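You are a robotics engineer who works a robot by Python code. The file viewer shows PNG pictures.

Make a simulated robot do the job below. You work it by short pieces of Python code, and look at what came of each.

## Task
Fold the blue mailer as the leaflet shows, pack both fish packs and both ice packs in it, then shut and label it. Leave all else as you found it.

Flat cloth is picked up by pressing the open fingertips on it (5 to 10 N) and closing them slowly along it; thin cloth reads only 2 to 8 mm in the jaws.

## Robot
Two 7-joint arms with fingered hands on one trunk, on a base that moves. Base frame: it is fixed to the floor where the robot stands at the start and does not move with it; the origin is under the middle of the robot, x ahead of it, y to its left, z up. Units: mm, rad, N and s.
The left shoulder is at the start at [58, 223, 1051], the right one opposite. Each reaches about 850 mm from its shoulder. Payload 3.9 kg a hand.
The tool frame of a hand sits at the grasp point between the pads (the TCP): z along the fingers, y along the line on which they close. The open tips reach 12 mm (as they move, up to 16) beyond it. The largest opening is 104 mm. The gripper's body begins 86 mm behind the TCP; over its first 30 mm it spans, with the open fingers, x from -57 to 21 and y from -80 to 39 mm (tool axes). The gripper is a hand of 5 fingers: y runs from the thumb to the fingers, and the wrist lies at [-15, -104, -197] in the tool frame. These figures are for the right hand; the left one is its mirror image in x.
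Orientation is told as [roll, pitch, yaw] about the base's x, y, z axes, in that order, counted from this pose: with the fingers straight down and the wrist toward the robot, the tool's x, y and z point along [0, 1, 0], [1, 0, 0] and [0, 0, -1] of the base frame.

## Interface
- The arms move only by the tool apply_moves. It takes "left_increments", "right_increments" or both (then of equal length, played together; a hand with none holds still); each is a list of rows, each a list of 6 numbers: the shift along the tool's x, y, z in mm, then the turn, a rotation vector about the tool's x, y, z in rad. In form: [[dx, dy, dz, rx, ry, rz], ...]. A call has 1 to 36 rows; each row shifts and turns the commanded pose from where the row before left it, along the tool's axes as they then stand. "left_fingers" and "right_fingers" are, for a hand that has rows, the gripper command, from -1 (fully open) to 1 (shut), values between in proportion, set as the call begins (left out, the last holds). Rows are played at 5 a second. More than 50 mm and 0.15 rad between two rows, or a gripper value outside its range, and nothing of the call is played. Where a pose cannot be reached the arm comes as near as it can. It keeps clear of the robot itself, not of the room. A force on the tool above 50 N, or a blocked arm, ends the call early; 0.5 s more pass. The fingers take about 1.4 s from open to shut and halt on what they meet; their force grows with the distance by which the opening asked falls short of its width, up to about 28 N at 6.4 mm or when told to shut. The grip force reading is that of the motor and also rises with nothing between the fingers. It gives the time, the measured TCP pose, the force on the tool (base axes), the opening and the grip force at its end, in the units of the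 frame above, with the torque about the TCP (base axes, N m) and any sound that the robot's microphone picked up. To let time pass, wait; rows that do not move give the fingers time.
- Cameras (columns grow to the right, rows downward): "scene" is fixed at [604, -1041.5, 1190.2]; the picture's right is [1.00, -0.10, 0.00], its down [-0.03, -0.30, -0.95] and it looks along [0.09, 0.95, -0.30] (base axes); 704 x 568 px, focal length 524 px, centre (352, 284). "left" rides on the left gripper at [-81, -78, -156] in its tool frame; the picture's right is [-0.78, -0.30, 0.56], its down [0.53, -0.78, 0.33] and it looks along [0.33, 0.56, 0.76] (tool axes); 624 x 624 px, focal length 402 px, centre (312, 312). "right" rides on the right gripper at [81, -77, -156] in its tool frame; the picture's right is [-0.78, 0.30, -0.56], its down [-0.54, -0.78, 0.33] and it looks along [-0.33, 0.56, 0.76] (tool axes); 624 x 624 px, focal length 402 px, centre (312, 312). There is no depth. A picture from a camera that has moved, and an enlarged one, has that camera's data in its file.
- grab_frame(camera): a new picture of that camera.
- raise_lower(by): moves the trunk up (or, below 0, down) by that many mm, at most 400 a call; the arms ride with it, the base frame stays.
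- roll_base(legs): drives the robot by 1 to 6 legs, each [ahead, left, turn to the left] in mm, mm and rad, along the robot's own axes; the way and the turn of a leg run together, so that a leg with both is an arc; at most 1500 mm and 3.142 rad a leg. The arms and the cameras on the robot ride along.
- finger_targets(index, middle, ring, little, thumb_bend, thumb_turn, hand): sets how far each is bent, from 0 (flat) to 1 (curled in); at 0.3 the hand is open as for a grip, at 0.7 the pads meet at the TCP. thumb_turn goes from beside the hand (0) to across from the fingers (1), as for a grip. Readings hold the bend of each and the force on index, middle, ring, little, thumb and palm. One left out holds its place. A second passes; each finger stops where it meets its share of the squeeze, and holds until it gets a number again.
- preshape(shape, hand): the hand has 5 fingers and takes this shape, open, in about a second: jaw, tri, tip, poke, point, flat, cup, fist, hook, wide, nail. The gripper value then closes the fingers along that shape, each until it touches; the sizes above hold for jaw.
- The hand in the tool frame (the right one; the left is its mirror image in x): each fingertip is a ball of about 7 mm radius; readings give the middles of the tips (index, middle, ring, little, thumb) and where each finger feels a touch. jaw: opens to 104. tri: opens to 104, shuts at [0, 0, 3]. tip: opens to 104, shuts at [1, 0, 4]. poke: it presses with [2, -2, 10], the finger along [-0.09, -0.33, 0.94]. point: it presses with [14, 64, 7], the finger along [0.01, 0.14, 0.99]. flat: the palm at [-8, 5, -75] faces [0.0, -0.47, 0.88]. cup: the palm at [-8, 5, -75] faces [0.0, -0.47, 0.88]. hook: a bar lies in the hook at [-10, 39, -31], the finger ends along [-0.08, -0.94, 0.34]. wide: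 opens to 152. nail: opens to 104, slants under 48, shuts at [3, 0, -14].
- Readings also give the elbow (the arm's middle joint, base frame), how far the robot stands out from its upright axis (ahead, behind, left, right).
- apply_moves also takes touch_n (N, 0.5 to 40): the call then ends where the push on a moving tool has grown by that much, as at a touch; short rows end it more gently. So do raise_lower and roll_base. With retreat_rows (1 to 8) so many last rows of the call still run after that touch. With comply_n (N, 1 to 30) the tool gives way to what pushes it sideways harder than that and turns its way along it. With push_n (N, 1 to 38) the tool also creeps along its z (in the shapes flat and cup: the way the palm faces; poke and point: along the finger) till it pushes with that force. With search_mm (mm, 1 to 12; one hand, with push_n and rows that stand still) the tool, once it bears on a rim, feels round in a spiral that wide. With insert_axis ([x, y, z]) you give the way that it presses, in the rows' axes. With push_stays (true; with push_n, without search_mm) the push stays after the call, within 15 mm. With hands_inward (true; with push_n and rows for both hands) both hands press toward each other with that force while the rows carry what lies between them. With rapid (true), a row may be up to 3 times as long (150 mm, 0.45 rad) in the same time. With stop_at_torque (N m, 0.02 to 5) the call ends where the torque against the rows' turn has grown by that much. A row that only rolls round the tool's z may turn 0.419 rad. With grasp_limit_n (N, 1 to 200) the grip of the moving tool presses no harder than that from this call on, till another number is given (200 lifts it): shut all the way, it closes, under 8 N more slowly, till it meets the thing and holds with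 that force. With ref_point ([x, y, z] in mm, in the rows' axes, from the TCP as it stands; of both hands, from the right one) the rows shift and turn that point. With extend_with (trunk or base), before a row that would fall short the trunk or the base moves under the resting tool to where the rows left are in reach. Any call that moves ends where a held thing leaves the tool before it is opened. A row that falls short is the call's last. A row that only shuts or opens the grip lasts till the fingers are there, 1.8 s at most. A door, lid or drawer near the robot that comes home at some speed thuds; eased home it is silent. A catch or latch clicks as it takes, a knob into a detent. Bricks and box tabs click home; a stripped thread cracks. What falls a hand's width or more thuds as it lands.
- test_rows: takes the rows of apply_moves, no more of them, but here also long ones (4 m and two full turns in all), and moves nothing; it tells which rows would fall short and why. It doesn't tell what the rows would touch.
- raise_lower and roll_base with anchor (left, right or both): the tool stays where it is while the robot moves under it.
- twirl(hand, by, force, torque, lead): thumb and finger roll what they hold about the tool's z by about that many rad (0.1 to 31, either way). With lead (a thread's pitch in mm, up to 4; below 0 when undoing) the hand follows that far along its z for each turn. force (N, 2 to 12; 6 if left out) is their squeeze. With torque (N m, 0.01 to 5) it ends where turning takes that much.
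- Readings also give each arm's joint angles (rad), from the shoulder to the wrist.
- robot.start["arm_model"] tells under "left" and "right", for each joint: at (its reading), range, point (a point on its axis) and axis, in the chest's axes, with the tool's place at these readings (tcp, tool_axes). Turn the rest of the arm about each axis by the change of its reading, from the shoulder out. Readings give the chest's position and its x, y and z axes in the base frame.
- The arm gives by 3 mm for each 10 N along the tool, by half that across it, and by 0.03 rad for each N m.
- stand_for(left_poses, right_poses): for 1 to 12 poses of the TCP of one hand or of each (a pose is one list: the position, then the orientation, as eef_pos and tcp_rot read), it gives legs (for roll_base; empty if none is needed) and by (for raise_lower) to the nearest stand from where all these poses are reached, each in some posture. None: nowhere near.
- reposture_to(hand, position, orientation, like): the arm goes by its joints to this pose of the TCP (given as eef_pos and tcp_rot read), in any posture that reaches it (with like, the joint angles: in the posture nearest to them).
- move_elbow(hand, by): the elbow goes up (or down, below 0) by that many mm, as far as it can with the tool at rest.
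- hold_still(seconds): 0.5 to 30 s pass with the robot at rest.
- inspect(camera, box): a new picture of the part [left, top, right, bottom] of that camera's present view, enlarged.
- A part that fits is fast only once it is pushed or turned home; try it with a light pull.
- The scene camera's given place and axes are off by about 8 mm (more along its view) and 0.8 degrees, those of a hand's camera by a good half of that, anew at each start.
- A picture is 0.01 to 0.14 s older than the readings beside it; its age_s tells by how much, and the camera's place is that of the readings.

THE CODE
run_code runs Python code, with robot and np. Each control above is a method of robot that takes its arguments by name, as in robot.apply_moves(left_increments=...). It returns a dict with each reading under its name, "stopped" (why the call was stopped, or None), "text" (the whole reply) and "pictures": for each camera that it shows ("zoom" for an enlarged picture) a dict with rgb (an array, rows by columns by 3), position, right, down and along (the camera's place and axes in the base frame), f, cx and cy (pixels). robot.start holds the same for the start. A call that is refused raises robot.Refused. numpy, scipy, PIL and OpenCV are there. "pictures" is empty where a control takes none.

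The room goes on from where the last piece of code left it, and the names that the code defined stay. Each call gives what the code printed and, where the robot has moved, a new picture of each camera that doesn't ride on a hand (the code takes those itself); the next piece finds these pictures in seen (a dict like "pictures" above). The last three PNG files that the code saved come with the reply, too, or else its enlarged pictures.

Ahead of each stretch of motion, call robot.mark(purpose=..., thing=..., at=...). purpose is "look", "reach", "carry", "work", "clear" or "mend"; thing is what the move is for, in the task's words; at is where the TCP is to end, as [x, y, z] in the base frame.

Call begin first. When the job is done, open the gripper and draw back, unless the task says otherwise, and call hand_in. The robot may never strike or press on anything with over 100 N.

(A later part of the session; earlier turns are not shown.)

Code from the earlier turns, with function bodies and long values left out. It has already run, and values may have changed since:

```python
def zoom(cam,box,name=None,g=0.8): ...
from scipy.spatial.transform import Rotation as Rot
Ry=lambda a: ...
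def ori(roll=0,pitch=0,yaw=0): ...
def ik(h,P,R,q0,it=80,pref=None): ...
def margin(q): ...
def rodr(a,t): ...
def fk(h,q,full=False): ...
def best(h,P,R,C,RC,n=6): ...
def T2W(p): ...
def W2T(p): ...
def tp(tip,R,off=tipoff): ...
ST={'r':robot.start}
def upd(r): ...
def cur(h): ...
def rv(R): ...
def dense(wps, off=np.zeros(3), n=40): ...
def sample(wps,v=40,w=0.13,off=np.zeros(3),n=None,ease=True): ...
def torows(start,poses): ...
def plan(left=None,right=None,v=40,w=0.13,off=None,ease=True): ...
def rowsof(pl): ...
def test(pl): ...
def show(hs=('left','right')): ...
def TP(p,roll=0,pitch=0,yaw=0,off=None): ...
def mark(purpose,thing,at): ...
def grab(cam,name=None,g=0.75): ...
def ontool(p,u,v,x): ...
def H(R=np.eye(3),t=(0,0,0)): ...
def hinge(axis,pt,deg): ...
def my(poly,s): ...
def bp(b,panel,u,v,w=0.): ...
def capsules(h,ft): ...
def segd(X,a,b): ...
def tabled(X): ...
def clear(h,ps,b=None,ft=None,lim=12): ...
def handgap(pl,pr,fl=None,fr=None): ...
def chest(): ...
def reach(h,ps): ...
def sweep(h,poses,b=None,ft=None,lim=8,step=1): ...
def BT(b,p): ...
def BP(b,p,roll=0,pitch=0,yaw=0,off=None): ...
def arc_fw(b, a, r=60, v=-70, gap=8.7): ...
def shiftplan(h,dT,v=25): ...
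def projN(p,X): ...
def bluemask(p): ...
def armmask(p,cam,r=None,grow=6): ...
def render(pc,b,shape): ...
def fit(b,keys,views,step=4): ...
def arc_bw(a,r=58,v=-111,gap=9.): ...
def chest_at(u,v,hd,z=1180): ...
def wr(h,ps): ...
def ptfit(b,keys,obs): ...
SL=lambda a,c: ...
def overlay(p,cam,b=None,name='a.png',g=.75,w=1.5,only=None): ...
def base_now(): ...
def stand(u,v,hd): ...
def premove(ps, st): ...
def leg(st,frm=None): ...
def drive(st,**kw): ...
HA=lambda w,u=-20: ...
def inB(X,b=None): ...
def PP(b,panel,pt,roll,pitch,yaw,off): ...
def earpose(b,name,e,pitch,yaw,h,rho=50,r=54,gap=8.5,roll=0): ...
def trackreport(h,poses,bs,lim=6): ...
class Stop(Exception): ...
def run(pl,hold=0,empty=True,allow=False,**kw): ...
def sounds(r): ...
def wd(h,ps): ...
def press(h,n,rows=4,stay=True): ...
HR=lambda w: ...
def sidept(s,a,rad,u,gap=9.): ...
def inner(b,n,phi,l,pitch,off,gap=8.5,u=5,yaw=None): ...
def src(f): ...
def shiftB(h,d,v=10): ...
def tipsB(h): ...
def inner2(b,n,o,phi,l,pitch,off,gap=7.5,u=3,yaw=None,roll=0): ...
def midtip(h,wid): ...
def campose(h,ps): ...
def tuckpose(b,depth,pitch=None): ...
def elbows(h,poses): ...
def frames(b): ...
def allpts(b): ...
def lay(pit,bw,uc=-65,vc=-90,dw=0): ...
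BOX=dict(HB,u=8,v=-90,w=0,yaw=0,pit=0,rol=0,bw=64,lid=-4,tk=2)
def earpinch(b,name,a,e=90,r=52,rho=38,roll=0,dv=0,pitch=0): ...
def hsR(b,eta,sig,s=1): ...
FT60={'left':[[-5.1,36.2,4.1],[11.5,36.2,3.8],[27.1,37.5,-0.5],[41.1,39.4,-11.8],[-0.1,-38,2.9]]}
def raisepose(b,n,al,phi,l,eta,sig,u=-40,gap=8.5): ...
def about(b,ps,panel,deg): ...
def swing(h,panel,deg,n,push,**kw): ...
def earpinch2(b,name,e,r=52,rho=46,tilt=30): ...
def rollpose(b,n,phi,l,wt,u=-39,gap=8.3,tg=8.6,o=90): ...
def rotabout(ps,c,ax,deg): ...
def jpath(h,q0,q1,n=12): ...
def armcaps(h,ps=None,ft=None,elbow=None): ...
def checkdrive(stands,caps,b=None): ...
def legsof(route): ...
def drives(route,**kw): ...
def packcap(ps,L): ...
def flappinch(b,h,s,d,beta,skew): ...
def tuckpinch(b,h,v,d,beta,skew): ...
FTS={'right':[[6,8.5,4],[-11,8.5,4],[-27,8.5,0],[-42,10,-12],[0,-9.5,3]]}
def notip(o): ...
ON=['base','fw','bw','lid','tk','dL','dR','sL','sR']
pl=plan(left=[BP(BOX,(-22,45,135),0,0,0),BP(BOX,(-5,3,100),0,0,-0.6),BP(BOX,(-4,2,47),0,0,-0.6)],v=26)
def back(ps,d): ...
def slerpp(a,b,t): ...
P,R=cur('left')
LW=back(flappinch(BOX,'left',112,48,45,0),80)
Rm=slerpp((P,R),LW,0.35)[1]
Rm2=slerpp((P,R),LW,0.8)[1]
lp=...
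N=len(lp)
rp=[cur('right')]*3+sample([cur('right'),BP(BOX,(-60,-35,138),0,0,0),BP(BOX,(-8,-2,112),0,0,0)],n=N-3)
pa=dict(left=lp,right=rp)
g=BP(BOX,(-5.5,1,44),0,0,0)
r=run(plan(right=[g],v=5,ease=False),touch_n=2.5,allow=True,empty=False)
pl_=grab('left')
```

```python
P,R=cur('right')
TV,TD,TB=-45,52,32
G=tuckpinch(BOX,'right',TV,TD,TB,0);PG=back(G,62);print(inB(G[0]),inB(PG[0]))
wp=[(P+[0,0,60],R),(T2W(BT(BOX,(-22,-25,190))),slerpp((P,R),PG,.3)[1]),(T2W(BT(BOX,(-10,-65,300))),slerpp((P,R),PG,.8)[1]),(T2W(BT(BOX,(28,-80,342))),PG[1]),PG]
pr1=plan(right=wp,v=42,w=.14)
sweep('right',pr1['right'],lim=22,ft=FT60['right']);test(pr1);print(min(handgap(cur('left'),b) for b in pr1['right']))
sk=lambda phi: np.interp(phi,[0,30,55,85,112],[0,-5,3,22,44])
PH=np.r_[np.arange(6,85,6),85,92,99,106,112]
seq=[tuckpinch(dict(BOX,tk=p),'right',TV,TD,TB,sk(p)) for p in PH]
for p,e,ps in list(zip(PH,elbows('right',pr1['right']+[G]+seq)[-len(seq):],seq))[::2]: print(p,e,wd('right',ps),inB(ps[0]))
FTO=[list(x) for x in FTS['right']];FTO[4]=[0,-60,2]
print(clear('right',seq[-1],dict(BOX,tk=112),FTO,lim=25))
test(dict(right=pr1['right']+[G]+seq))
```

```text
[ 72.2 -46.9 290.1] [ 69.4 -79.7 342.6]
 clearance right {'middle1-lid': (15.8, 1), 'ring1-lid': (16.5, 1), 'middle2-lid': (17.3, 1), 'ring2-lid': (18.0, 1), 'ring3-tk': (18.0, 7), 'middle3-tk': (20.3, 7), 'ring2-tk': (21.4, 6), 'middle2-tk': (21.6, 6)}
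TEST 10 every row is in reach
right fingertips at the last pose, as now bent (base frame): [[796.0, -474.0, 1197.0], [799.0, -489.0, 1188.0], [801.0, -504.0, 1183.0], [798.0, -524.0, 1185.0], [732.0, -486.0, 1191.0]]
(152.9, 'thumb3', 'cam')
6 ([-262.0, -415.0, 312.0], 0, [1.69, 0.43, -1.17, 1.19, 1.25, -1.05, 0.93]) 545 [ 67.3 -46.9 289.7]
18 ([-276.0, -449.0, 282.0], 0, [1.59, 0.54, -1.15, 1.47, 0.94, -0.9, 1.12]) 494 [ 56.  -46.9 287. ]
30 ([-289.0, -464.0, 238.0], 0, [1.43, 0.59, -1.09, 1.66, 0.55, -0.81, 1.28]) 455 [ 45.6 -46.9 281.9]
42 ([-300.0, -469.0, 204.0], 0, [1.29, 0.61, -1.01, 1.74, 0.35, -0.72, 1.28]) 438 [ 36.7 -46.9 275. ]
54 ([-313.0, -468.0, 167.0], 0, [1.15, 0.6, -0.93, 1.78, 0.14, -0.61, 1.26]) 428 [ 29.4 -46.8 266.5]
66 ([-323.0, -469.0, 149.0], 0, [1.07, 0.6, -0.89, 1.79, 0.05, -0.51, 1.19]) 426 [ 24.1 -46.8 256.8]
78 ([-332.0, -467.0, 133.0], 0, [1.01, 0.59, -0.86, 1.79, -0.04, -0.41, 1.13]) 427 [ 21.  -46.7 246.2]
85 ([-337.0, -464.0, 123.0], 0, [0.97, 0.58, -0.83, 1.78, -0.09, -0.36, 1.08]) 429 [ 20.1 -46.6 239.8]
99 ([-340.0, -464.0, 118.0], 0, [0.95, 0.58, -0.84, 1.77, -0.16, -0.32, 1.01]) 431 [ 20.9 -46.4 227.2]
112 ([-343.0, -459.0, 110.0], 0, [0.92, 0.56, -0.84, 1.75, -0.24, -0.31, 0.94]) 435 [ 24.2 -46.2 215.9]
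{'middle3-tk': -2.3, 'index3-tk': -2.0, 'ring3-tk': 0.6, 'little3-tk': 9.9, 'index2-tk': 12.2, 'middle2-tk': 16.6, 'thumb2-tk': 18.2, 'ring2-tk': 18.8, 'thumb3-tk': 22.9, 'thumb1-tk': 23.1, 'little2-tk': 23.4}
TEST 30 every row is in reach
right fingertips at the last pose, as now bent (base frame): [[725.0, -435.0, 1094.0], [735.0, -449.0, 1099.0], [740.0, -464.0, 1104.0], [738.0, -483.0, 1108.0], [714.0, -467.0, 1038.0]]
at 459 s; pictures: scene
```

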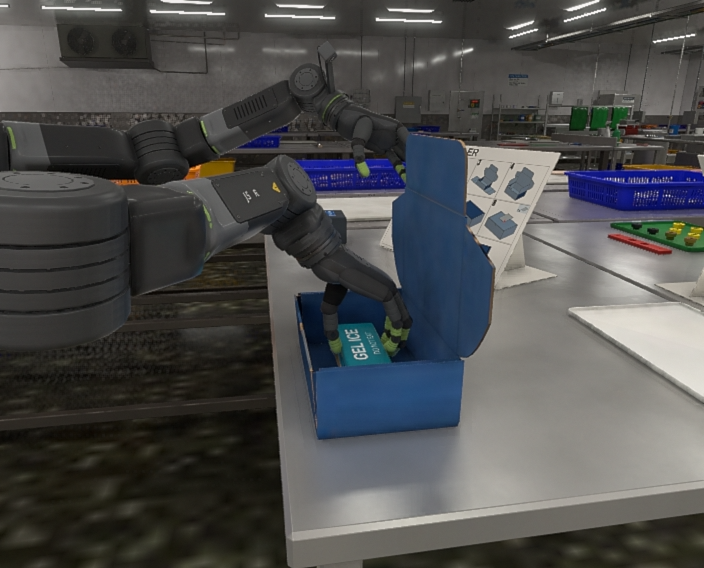

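```python
mark('clear','ice pack',PG[0])
r=upd(robot.apply_moves(right_increments=[[0]*6],right_fingers=-0.22));sounds(r)
print(r['right_gripper_width'],r['right_finger forces'])
mark('reach','tuck flap of the blue mailer',G[0])
r=run(pr1);show()
pl_=grab('left');pr_=grab('right');ps_=grab('scene')
overlay(pl_,'left',BOX,'a.png',only=ON);overlay(pr_,'right',BOX,'b.png',only=ON);overlay(ps_,'scene',BOX,'c.png',only=ON)
```

```text
62.9 [0.0, 0.1, 0.0, 0.1, 0.0, 0.1]
left T [ 89.8 148.3 249.2] rpy [-45.3  -1.5   0.2] F [-0.1 -0.3 -0.2] w 62.1 ff [0.0, 0.1, 0.0, 0.1, 0.0, 0.0] q [ 1.51  0.62 -0.88  0.94  1.62 -1.13  0.42]
right T [  81.7 -154.2  341.8] rpy [32.  -2.6  0.3] F [ 0.7 -0.3  0. ] w 63.1 ff [0.0, 0.0, 0.0, 0.0, 0.0, 0.1] q [ 1.78  0.37 -1.04  0.97  1.35 -1.26  0.76]
t 463.2 stopped: None
at 463 s; pictures: scene, a.png, b.png, c.png
```

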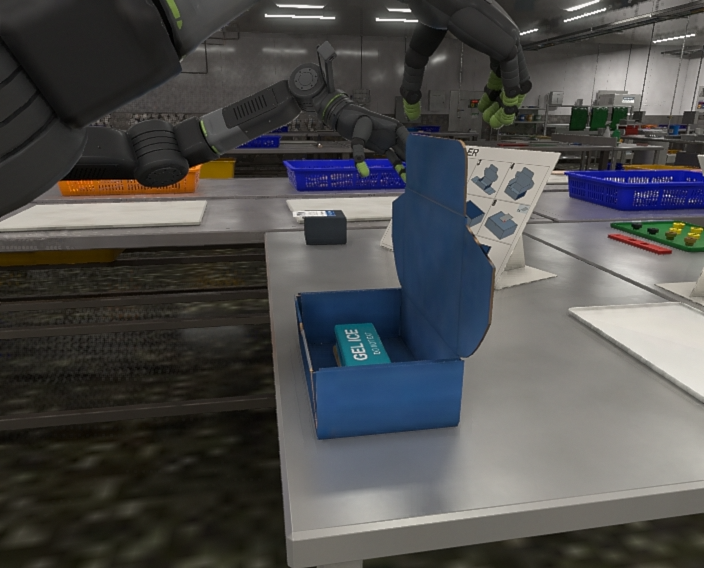

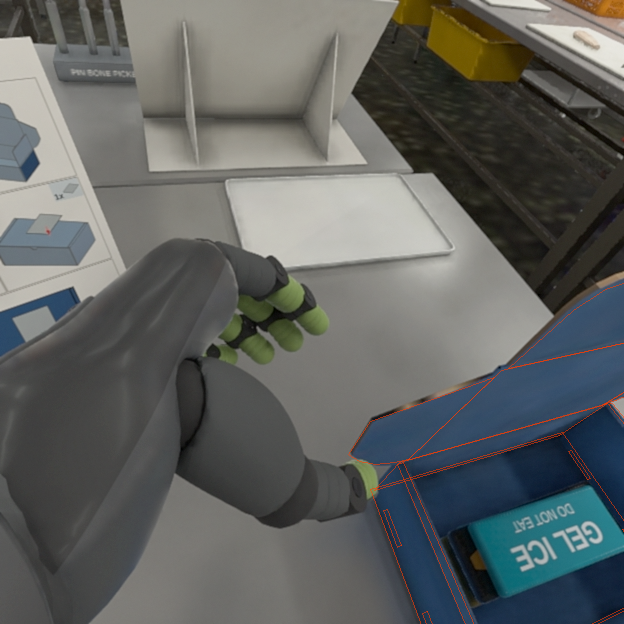

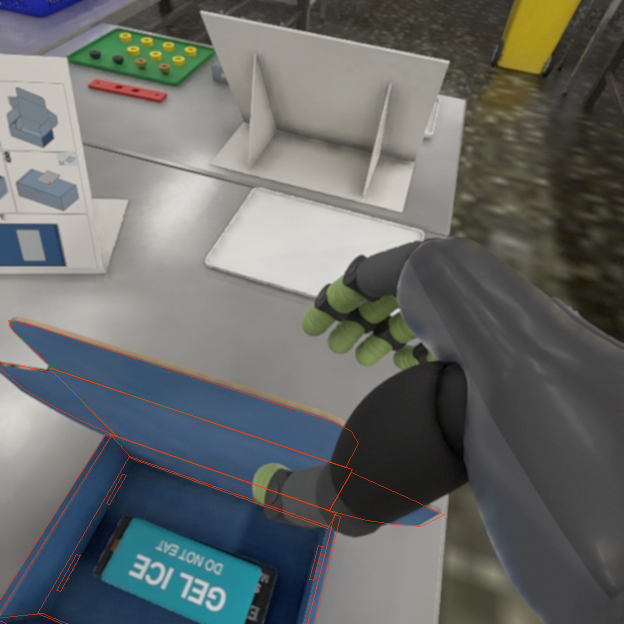

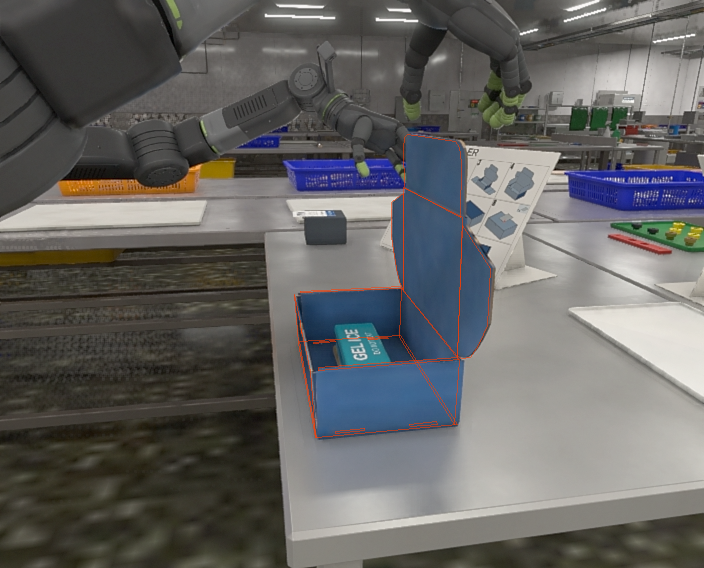

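```python
r=run(plan(right=[G],v=16),right_fingers=0.4)
r=upd(robot.apply_moves(right_increments=[[0]*6]*2,right_fingers=1.0,grasp_limit_n=14));sounds(r)
if r['right_finger forces'][4]<8:
    r=upd(robot.apply_moves(right_increments=[[0]*6],right_fingers=1.0));sounds(r)
show(('right',));print(r['right_fingertips'],r['right_touch'],r['right_wrist_torque'])
pr_=grab('right');overlay(pr_,'right',BOX,'b.png',only=ON)
```

```text
right T [  89.7 -120.5  289.8] rpy [31.7 -3.   0.3] F [-0.2 -0.3 -0.3] w 0.0 ff [5.8, 3.3, 2.6, 2.7, 13.9, 0.0] q [ 1.71  0.34 -1.1   1.02  1.3  -1.15  0.82]
t 466.5 stopped: None
[[5.1, 4.6, 3.6], [-10.5, 5.7, 3.2], [-27.9, 3.8, 2.2], [-43.3, 4.8, -11.5], [0.2, -8.1, 3.3]] [[5.9, 0.0, 3.8], [-11.2, -0.6, 3.4], [-26.6, 0.3, 0.9], [-43.5, 0.7, -12.3], [0.0, -3.6, 3.0]] [-0.07, -0.08, 0.14]
at 467 s; pictures: scene, b.png
```

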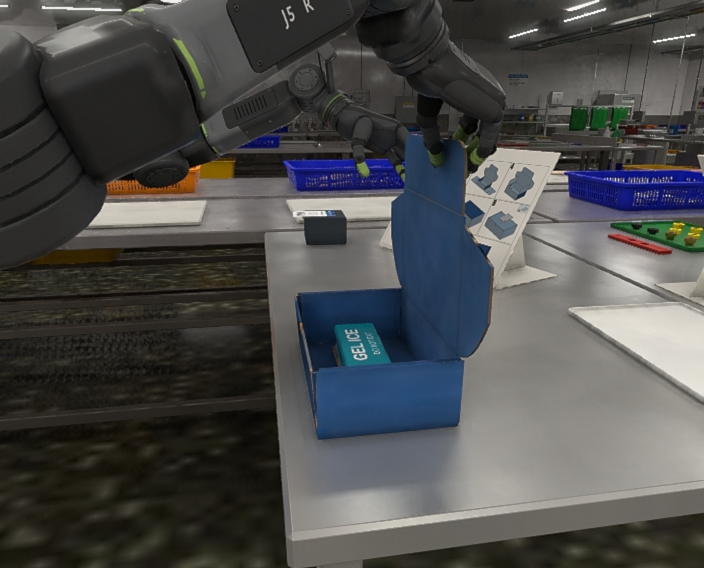

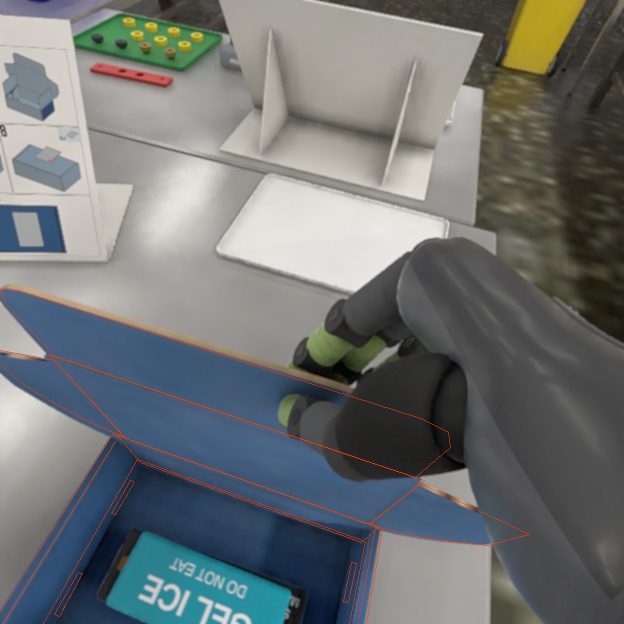

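```python
mark('work','tuck flap of the blue mailer',seq[-1][0])
r=run(dict(right=seq[:8]),empty=False,allow=True)
show(('right',));print(r['right_fingertips'],r['right_touch'],r['right_wrist_torque'])
pl_=grab('left');pr_=grab('right');ps_=grab('scene')
B1=fit(dict(BOX,tk=48),['u','v','yaw','lid','tk'],[(ps_,'scene'),(pl_,'left')],step=3)
overlay(pl_,'left',B1,'a.png',only=ON);overlay(ps_,'scene',B1,'c.png',only=ON)
```

```text
right T [  45.5 -123.2  279.7] rpy [ 32.4 -50.2   0.7] F [-2.   1.2 11.9] w 0.0 ff [11.9, 4.5, 1.2, 1.1, 15.3, 0.0] q [ 1.3   0.64 -1.07  1.77  0.2  -0.64  1.4 ]
t 468.7 stopped: None
[[4.6, 7.2, 5.2], [-10.7, 5.1, 3.9], [-26.6, 3.5, -0.5], [-43.3, 3.3, -11.8], [1.4, -6.2, 2.9]] [[4.9, 3.3, 3.4], [-9.3, -0.2, 2.5], [-25.9, -1.6, -0.6], [-41.0, -2.0, -14.3], [-0.2, -0.8, 3.7]] [-0.16, 0.06, 0.06]
fit {'u': 13.5, 'v': -77.7, 'yaw': -0.9, 'lid': 7.6, 'tk': 43.1} 20124
at 469 s; pictures: scene, a.png, c.png
```

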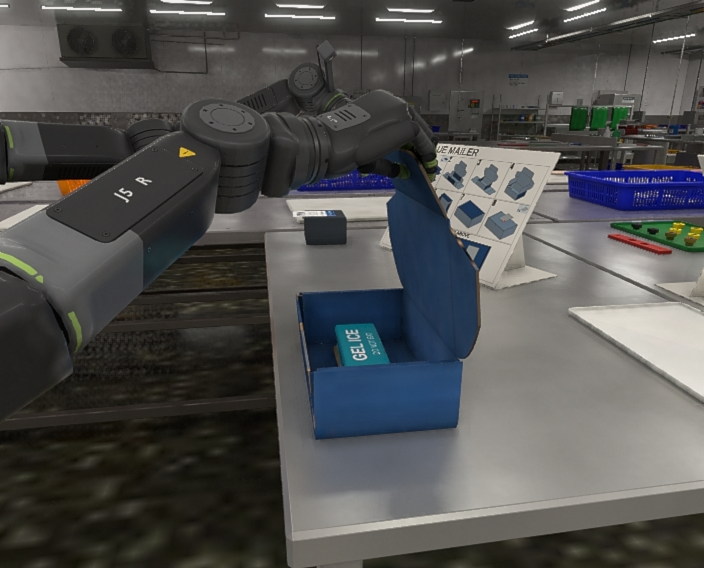

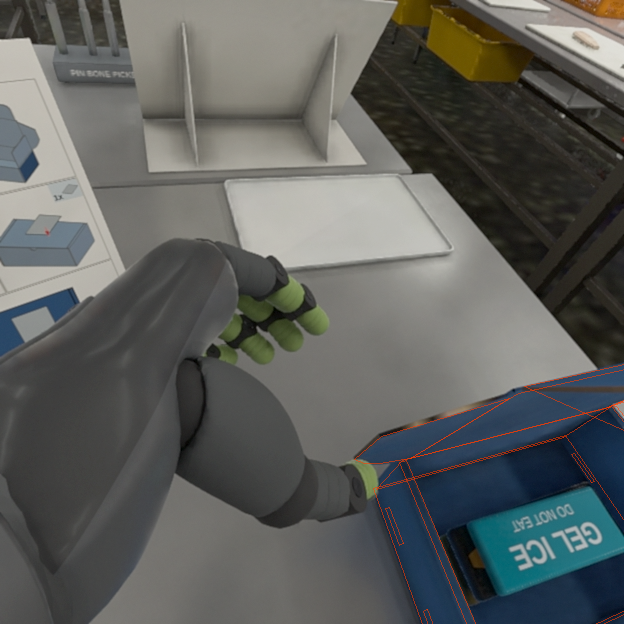

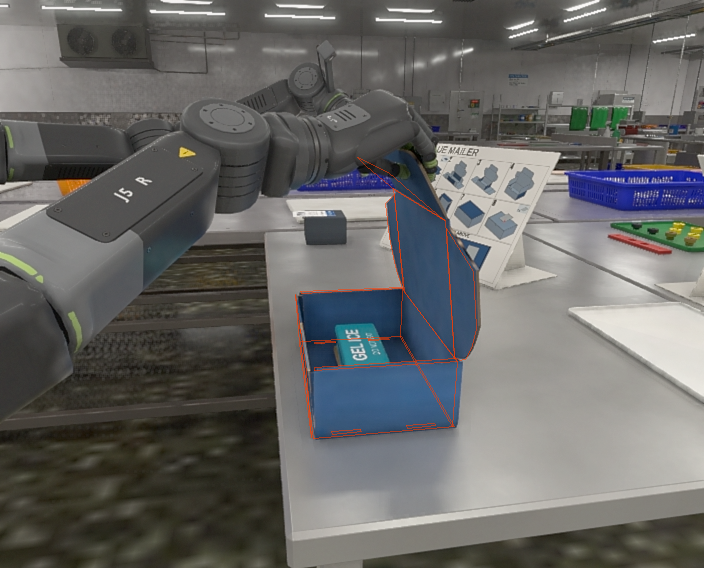

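```python
z=zoom('scene',(360,110,500,250),'z.png')
B2=dict(B1,tk=25);overlay(z,'scene',B2,'z2.png',only=ON)
overlay(pr_,'right',B2,'b.png',only=ON)
print(tipsB('right'))
```

```text
[[36.4, -40.6, 284.0], [40.6, -54.2, 277.9], [43.4, -69.9, 273.6], [43.0, -90.1, 273.8], [27.7, -44.6, 273.8]]
at 469 s; pictures: z.png, z2.png, b.png
```

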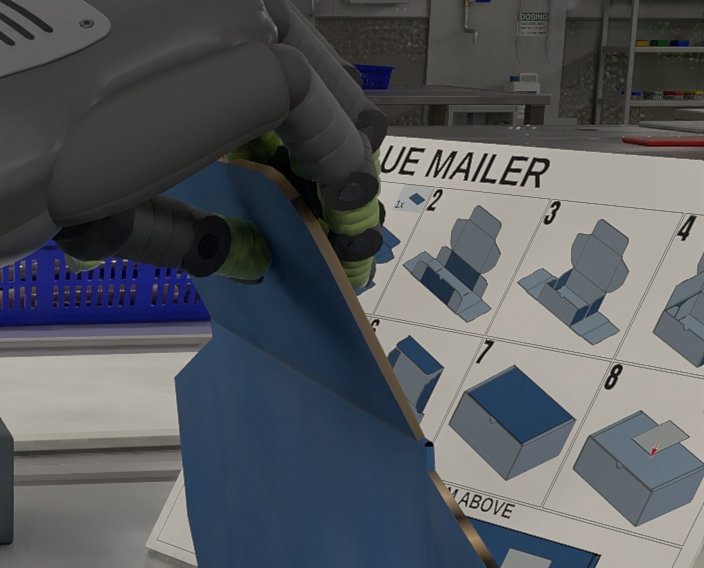

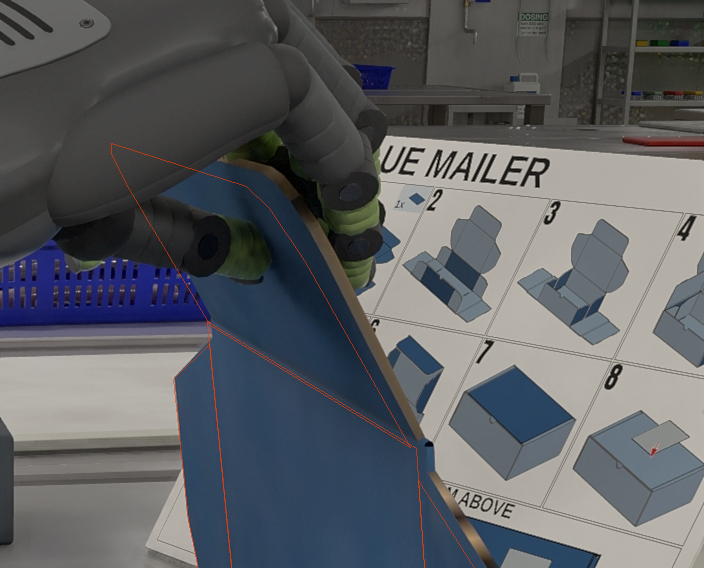

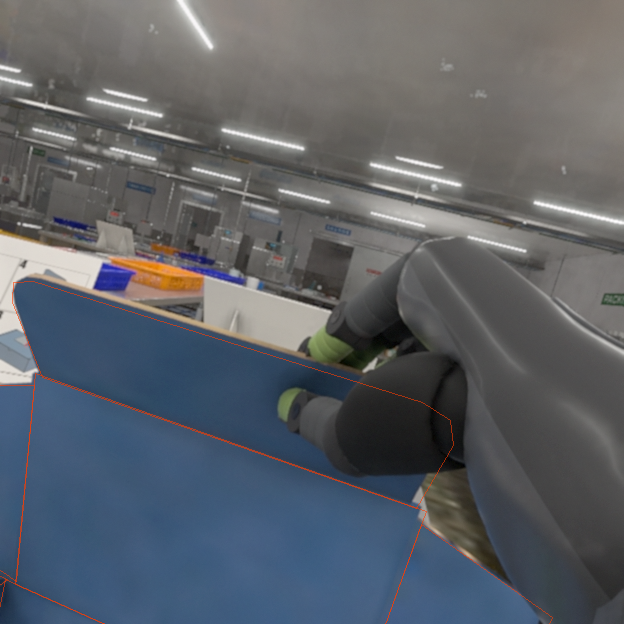

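```python
print(PH[8:15])
r=run(dict(right=seq[8:15]),empty=False,allow=True)
show(('right',));print(r['right_fingertips'],r['right_touch'],r['right_wrist_torque'],tipsB('right'))
pl_=grab('left');pr_=grab('right');ps_=grab('scene')
B1=fit(dict(B1,tk=78,lid=4),['u','v','yaw','lid','tk'],[(ps_,'scene'),(pl_,'left')],step=3)
z=zoom('scene',(330,110,500,280));overlay(z,'scene',B1,'z2.png',only=ON);overlay(pl_,'left',B1,'a.png',only=ON)
```

```text
[54 60 66 72 78 84 85]
right T [  35.8 -123.8  239.5] rpy [  2.9 -66.2  29. ] F [-1.6 -2.2 11.4] w 0.0 ff [14.9, 8.5, 4.7, 0.0, 16.8, 0.0] q [ 1.04  0.62 -0.95  1.77 -0.3  -0.38  1.35]
t 470.6 stopped: None
[[7.4, 6.8, 4.6], [-11.4, 7.0, 4.2], [-28.4, 4.7, 1.4], [-43.3, 3.3, -11.8], [1.5, -7.9, 4.0]] [[7.1, 3.9, 5.5], [-10.7, 2.5, 7.5], [-28.0, 1.3, 2.4], None, [0.8, -2.3, 1.5]] [0.12, -0.38, -0.01] [[22.7, -38.0, 244.0], [32.3, -54.2, 244.0], [38.2, -70.5, 242.7], [35.2, -89.9, 246.4], [20.1, -46.2, 230.7]]
fit {'u': 15.2, 'v': -77.6, 'yaw': -1.0, 'lid': 2.7, 'tk': 78.3} 20000
at 471 s; pictures: scene, z2.png, a.png
```

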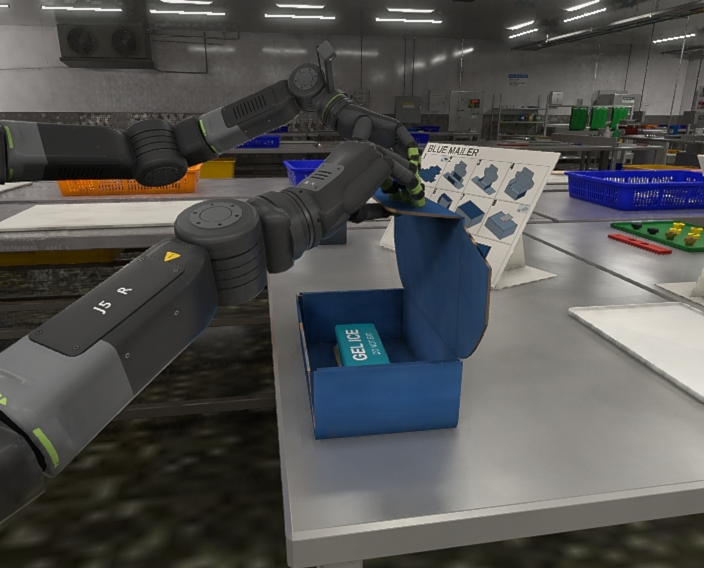

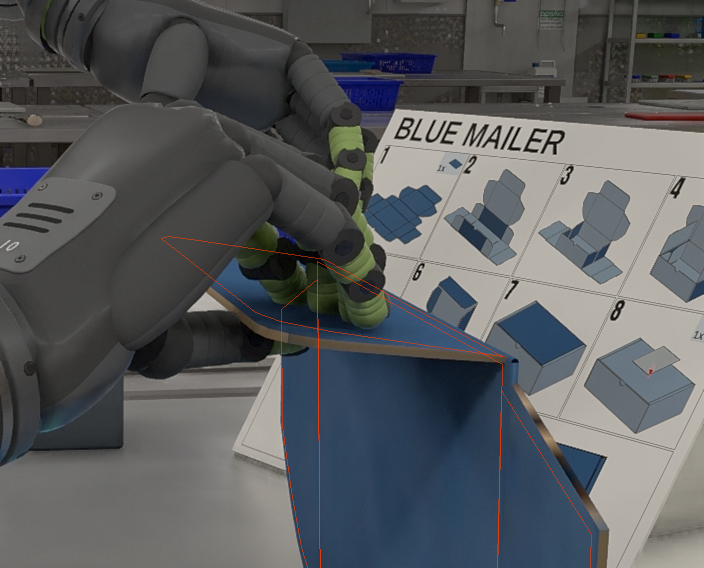

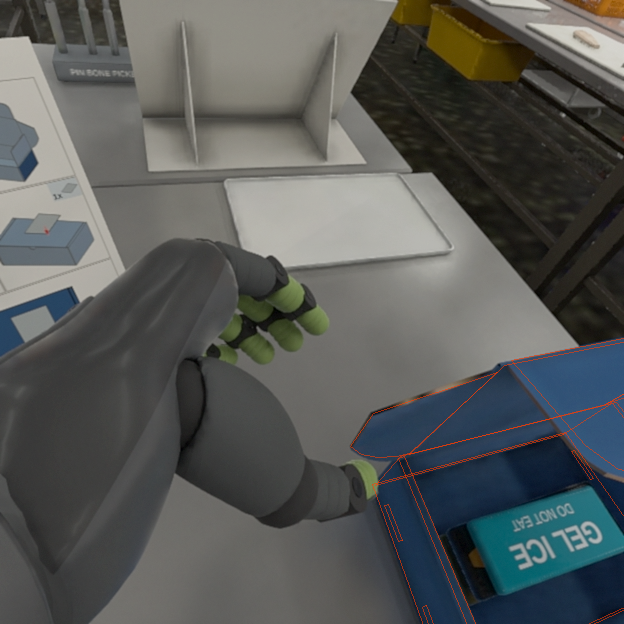

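```python
r=upd(robot.finger_targets(hand='right',thumb_bend=0.4));sounds(r);show(('right',));print(r['right_fingertips'],r['right_touch'])
seqB=[tuckpinch(dict(BOX,tk=p,lid=2),'right',TV,TD,TB,sk(p)) for p in (92,99,106,112,117)]
r=run(dict(right=seqB),empty=True,allow=True)
show(('right',));print(r['right_fingertips'],r['right_touch'],r['right_wrist_torque'],tipsB('right'))
pl_=grab('left');pr_=grab('right');ps_=grab('scene')
B1=fit(dict(B1,tk=110,lid=2),['u','v','yaw','lid','tk'],[(ps_,'scene'),(pl_,'left')],step=3)
z=zoom('scene',(330,130,500,300));overlay(z,'scene',B1,'z2.png',only=ON)
```

```text
right T [  37.1 -121.6  234.8] rpy [  3.2 -65.3  28.9] F [-1.1 -2.9  4.5] w 40.4 ff [0.2, 2.7, 1.8, 0.1, 0.0, 0.1] q [ 1.04  0.63 -0.96  1.77 -0.29 -0.39  1.35]
t 471.8 stopped: None
[[6.7, 8.3, 4.9], [-10.5, 7.2, 5.2], [-26.6, 6.4, 0.4], [-43.3, 3.3, -11.8], [-2.7, -47.1, 3.0]] [[7.0, 1.2, 7.7], [-12.8, 4.0, 8.8], [-28.1, 2.1, 3.9], None, None]
right T [  40.  -121.5  213. ] rpy [-39.  -66.4  65.5] F [-1.  -1.   4.1] w 40.8 ff [1.0, 3.1, 0.3, 0.0, 0.1, 0.1] q [ 0.89  0.55 -0.84  1.72 -0.65 -0.25  1.26]
t 473.3 stopped: None
[[6.8, 8.5, 6.3], [-11.2, 9.3, 6.2], [-26.6, 6.4, 0.4], [-43.3, 3.3, -11.8], [-2.5, -46.5, 2.4]] [[6.7, 4.3, 9.6], [-14.8, 7.5, 13.5], None, None, None] [0.01, -0.08, -0.07] [[28.6, -34.3, 217.1], [37.0, -49.3, 222.4], [38.7, -65.7, 225.4], [35.3, -85.7, 230.6], [20.4, -63.7, 170.3]]
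fit {'u': 15.6, 'v': -76.7, 'yaw': -1.1, 'lid': 1.7, 'tk': 109.7} 19869
at 473 s; pictures: scene, z2.png
```

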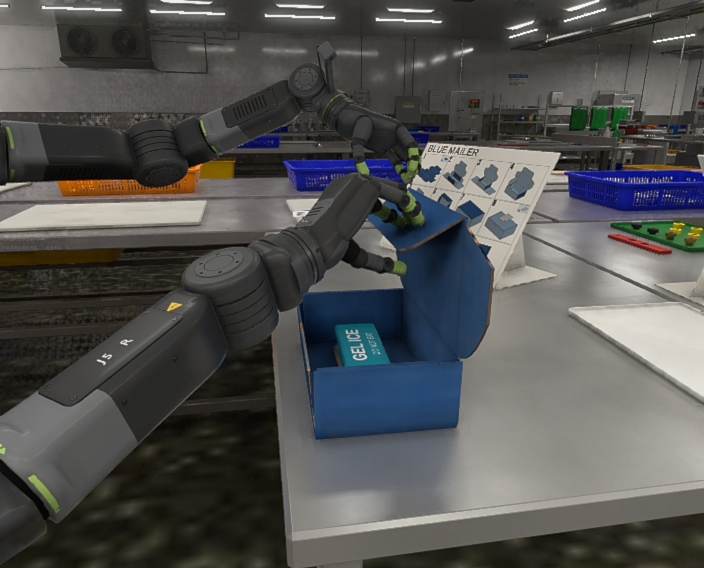

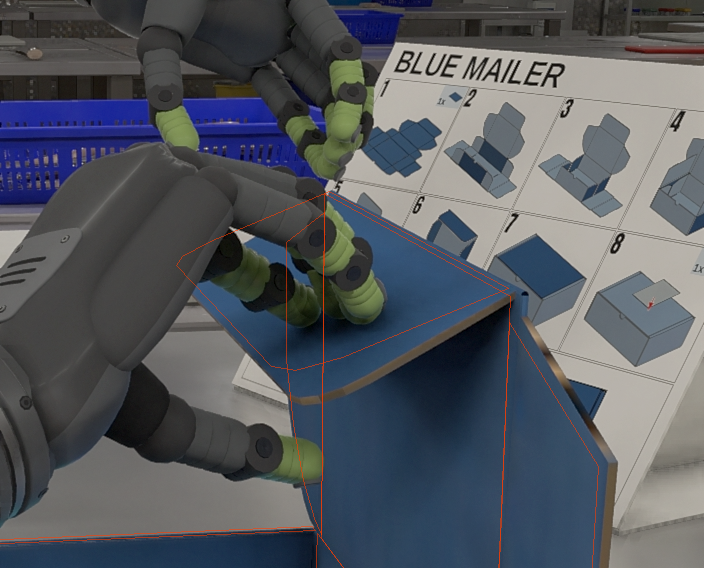

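```python
BOX.update(u=15.3,v=-77,yaw=-0.9,lid=1.8,tk=65)
ft=ST['r']['right_fingertips']
e=[tuckpinch(dict(BOX,tk=p,lid=2),'right',TV,TD,TB,s) for p,s in ((106,37),(94,28),(82,19),(70,11),(57,4))]
RW=back(flappinch(BOX,'right',112,48,45,0),80)
b1=back(e[-1],62);print(inB(b1[0]),inB(RW[0]))
wp=[b1,(T2W(BT(BOX,(-22,-150,292))),slerpp(b1,RW,.35)[1]),(T2W(BT(BOX,(10,-220,268))),slerpp(b1,RW,.8)[1]),RW]
p2=sample([e[-1]]+wp,v=36,w=.14)
for tk in (55,70): sweep('right',p2,dict(BOX,tk=tk),ft=ft,lim=14);sweep('right',p2[2:],dict(BOX,tk=tk),ft=FT60['right'],lim=14)
test(dict(right=e+p2));print([inB(p[0]).tolist() for p in p2])
```

```text
[-14.9 -79.6 294.9] [  75.1 -223.   250.3]
 clearance right {'little3-tk': (-4.0, 0), 'ring3-tk': (-1.9, 0), 'index3-tk': (-0.7, 0), 'middle3-tk': (0.4, 0), 'little2-tk': (3.7, 0), 'index2-tk': (6.2, 0), 'ring2-tk': (12.4, 0), 'middle2-tk': (13.7, 0)}
 clearance right {}
 clearance right {'little3-tk': (10.6, 0), 'ring3-tk': (12.5, 0)}
 clearance right {}
TEST 16 every row is in reach
right fingertips at the last pose, as now bent (base frame): [[790.0, -620.0, 1100.0], [792.0, -633.0, 1087.0], [789.0, -648.0, 1079.0], [787.0, -668.0, 1078.0], [735.0, -632.0, 1093.0]]
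[[15.3, -51.6, 273.8], [-8.2, -67.1, 291.1], [-16.7, -92.1, 294.7], [-19.7, -120.4, 293.7], [-21.9, -148.2, 292.1], [-19.6, -173.8, 288.0], [-10.3, -199.9, 280.1], [3.2, -217.4, 271.4], [26.8, -221.0, 262.0], [58.9, -222.5, 253.8], [75.1, -223.0, 250.3]]
at 473 s; pictures: scene
```

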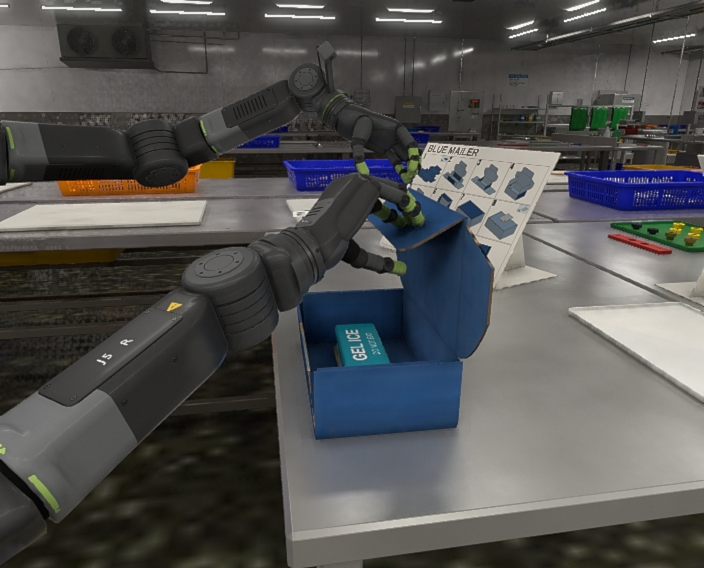

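```python
mark('clear','tuck flap of the blue mailer',b1[0])
r=run(dict(right=e))
show(('right',))
mark('reach','right dust flap of the blue mailer',RW[0])
r=run(dict(right=p2),right_fingers=-0.1);show()
pl_=grab('left');pr_=grab('right');ps_=grab('scene')
B1=fit(dict(BOX),['u','v','yaw','lid','tk'],[(ps_,'scene'),(pl_,'left'),(pr_,'right')],step=3)
overlay(pl_,'left',B1,'a.png',only=ON);overlay(pr_,'right',B1,'b.png',only=ON);overlay(ps_,'scene',B1,'c.png',only=ON)
```

```text
right T [  47.4 -126.3  260.4] rpy [ 28.1 -55.    2.9] F [-0.5 -0.1 -0.3] w 40.9 ff [0.0, 0.1, 0.1, 0.4, 0.0, 0.0] q [ 1.21  0.64 -1.04  1.79  0.02 -0.61  1.42]
t 475.0 stopped: None
left T [ 89.6 148.8 249.7] rpy [-45.3  -1.5   0.2] F [-0.1 -1.   0.2] w 62.1 ff [0.0, 0.0, 0.0, 0.1, 0.1, 0.0] q [ 1.5   0.62 -0.88  0.94  1.62 -1.13  0.42]
right T [  88.4 -300.5  249.1] rpy [45.5 -1.9 -0.6] F [-0.4  0.3  1.2] w 57.4 ff [0.1, 0.1, 0.0, 0.1, 0.1, 0.0] q [ 1.59  0.73 -1.14  1.01  1.81 -1.    0.46]
t 477.7 stopped: None
fit {'u': 15.2, 'v': -73.9, 'yaw': -0.4, 'lid': 0.9, 'tk': 62.4} 37178
at 478 s; pictures: scene, a.png, b.png, c.png
```

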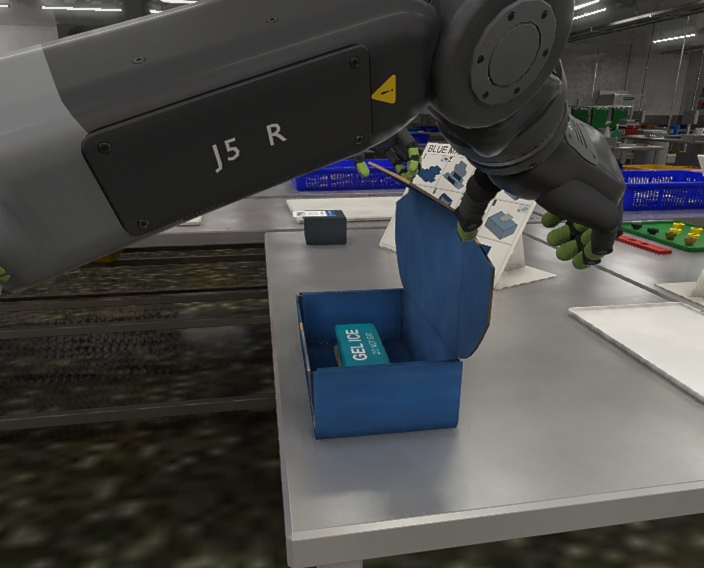

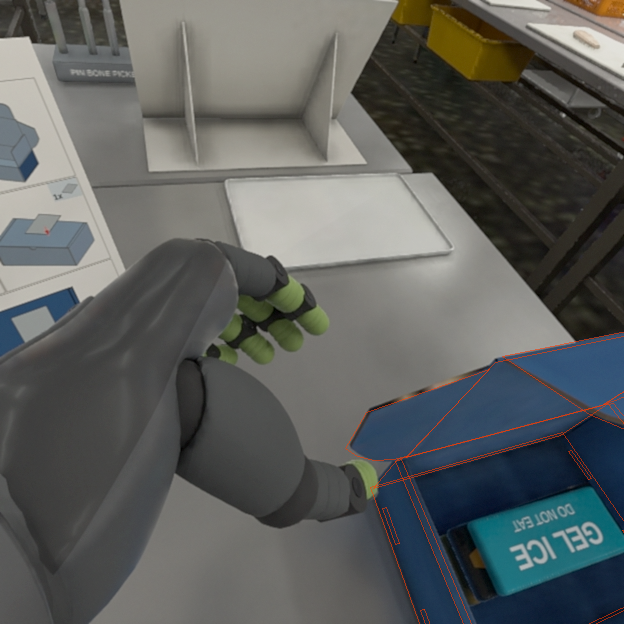

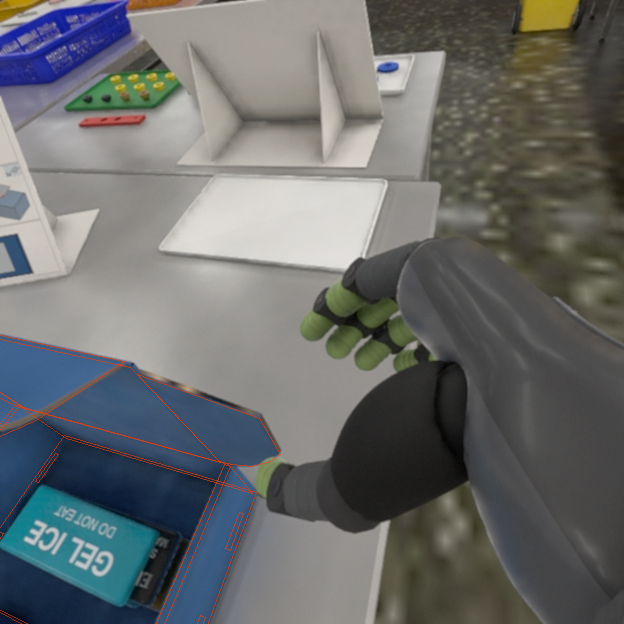

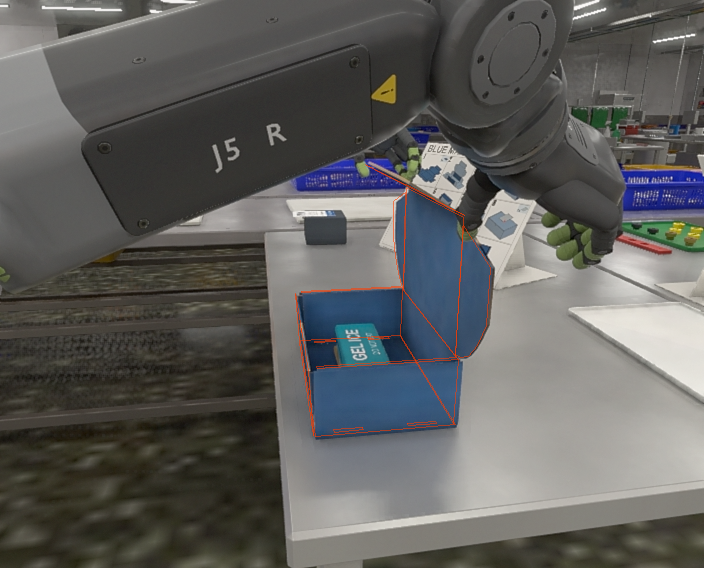

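```python
BOX.update(u=15.2,v=-75.8,yaw=-0.6,lid=1.2,tk=62)
FS,FD,FB=114,43,45
skd=lambda phi: np.interp(phi,[0,25,50,80,94],[0,-5,4,22,36])
def both(phi,th,skew=None,b=None,s=FS,d=FD):
    bb=dict(b or BOX,dL=phi,dR=phi,lid=th);k=skd(phi) if skew is None else skew
    return bb,flappinch(bb,'left',s,d,FB,k),flappinch(bb,'right',s,d,FB,k)
S0=both(0,BOX['lid'])
S1=[both(p,BOX['lid']) for p in (4,10,16,23,30,37,44,51,58,65,72,80)]
S2=[both(p,t) for p,t in ((87,2),(94,5),(94,11),(94,17),(94,23),(94,29),(94,35),(94,41),(94,46),(94,50))]
FO={'right':[[6,8.5,4],[-11,8.5,4],[-28,45,0],[-43,45,-14],[-2.5,-47,3]]};FO['left']=[[-a,b,c] for a,b,c in FO['right']]
for nm,S,ft in (('fold',S1,FTS),('swing',S2,FO)):
    print(nm,min(handgap(l,r_,ft['left'],ft['right']) for b,l,r_ in S))
    sweep('right',[x[2] for x in S],[x[0] for x in S],ft=ft['right'],lim=12)
app=plan(left=[S0[1]],right=[S0[2]],v=18)
al=dict(left=app['left']+[x[1] for x in S1+S2],right=app['right']+[x[2] for x in S1+S2])
test(al)
E=elbows('right',al['right'])
for e_ in E[5::2]: print(e_)
print(np.abs(np.array(rowsof(al)['right_increments'])[:,3:]).max(), max(np.linalg.norm(x[3:]) for x in rowsof(al)['right_increments']))
```

```text
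fold (159.7, 'wrist', 'wrist')
 clearance right {'thumb2-dR': (-1.6, 11), 'thumb3-dR': (-1.2, 11), 'index3-dR': (-0.2, 11), 'middle3-dR': (-0.2, 11), 'ring3-dR': (0.2, 3), 'index2-dR': (5.2, 3), 'little3-dR': (6.4, 3)}
swing (132.5, 'thumb3', 'thumb3')
 clearance right {'index3-dR': (-1.3, 1), 'middle3-dR': (-1.3, 1), 'index2-dR': (11.6, 0)}
TEST 28 every row is in reach
left fingertips at the last pose, as now bent (base frame): [[669.0, -265.0, 978.0], [671.0, -266.0, 961.0], [669.0, -263.0, 944.0], [661.0, -257.0, 928.0], [630.0, -332.0, 971.0]]
right fingertips at the last pose, as now bent (base frame): [[683.0, -554.0, 978.0], [684.0, -552.0, 961.0], [682.0, -554.0, 944.0], [675.0, -562.0, 928.0], [639.0, -495.0, 970.0]]
([-293.0, -467.0, 226.0], 0, [1.37, 0.59, -0.87, 1.09, 1.48, -1.01, 0.58])
([-311.0, -491.0, 218.0], 0, [1.32, 0.68, -0.92, 1.35, 1.21, -0.93, 1.0])
([-318.0, -497.0, 211.0], 0, [1.29, 0.71, -0.96, 1.58, 0.8, -1.02, 1.52])
([-309.0, -482.0, 202.0], 0, [1.27, 0.65, -0.93, 1.66, 0.61, -1.24, 1.77])
([-297.0, -460.0, 196.0], 0, [1.26, 0.57, -0.91, 1.68, 0.51, -1.44, 1.95])
([-288.0, -440.0, 191.0], 0, [1.26, 0.5, -0.88, 1.67, 0.48, -1.58, 2.09])
([-280.0, -414.0, 181.0], 0, [1.24, 0.41, -0.82, 1.66, 0.42, -1.7, 2.23])
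([-294.0, -389.0, 131.0], 0, [1.06, 0.32, -0.63, 1.74, 0.27, -1.7, 2.28])
([-349.0, -341.0, 48.0], 0, [0.75, 0.16, -0.42, 1.93, -0.1, -1.54, 2.08])
([-416.0, -311.0, -2.0], 0, [0.49, 0.06, -0.34, 2.02, -0.32, -1.22, 2.02])
([-478.0, -295.0, -28.0], 0, [0.29, 0.0, -0.3, 2.0, -0.52, -0.82, 2.09])
([-518.0, -258.0, -34.0], 0, [0.16, -0.11, -0.2, 1.92, -0.71, -0.45, 2.16])
0.1108087961486327 0.14051588625095496
at 478 s; pictures: scene
```

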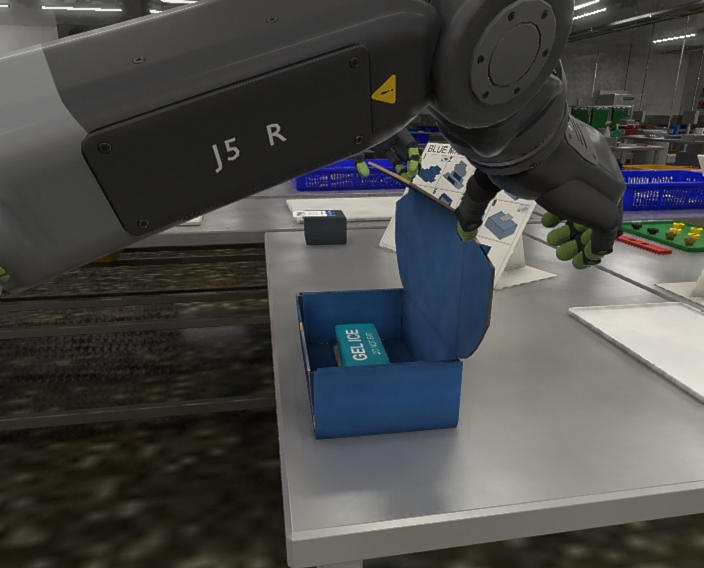

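```python
mark('reach','dust flaps of the blue mailer',S0[2][0])
r=run(app,left_fingers=0.35,right_fingers=0.35)
mark('work','dust flaps of the blue mailer',S1[-1][2][0])
Z=[[0]*6]
r=upd(robot.apply_moves(left_increments=Z*2,right_increments=Z*2,left_fingers=1.0,right_fingers=1.0,grasp_limit_n=12));sounds(r)
if min(r['right_finger forces'][4],r['left_finger forces'][4])<7:
    r=upd(robot.apply_moves(left_increments=Z,right_increments=Z,left_fingers=1.0,right_fingers=1.0));sounds(r)
show()
for h in ('left','right'): print(r[h+'_fingertips'],r[h+'_touch'],r[h+'_wrist_torque'])
pl_=grab('left');pr_=grab('right');overlay(pl_,'left',BOX,'a.png',only=ON);overlay(pr_,'right',BOX,'b.png',only=ON)
```

```text
left T [ 95.   86.1 195.1] rpy [-45.1  -1.4  -0.5] F [-0.6 -0.5  0.2] w 0.0 ff [5.3, 2.0, 2.3, 0.0, 10.0, 0.0] q [ 1.4   0.56 -0.91  1.03  1.54 -1.    0.51]
right T [  88.4 -237.5  195.4] rpy [45.  -1.  -0.7] F [ 0.7  0.4 -0.6] w 0.0 ff [6.7, 3.3, 1.5, 0.0, 10.6, 0.0] q [ 1.52  0.68 -1.22  1.13  1.72 -0.85  0.6 ]
t 482.4 stopped: None
[[-5.1, 4.4, 4.0], [11.8, 5.1, 2.9], [27.3, 3.9, 1.2], [43.5, 2.9, -11.5], [0.0, -8.9, 3.4]] [[-5.6, -0.7, 3.7], [10.8, -0.1, 3.5], [26.7, -1.0, 1.5], None, [0.6, -3.8, 2.5]] [0.02, -0.06, -0.04]
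[[5.0, 3.3, 3.4], [-10.8, 3.2, 4.2], [-27.9, 2.3, 0.0], [-42.9, 1.3, -11.2], [0.3, -10.3, 3.2]] [[5.6, -1.6, 5.4], [-11.2, -2.2, 4.4], [-27.4, -2.5, 1.7], None, [0.5, -4.0, 3.7]] [0.0, -0.05, 0.01]
at 482 s; pictures: scene, a.png, b.png
```

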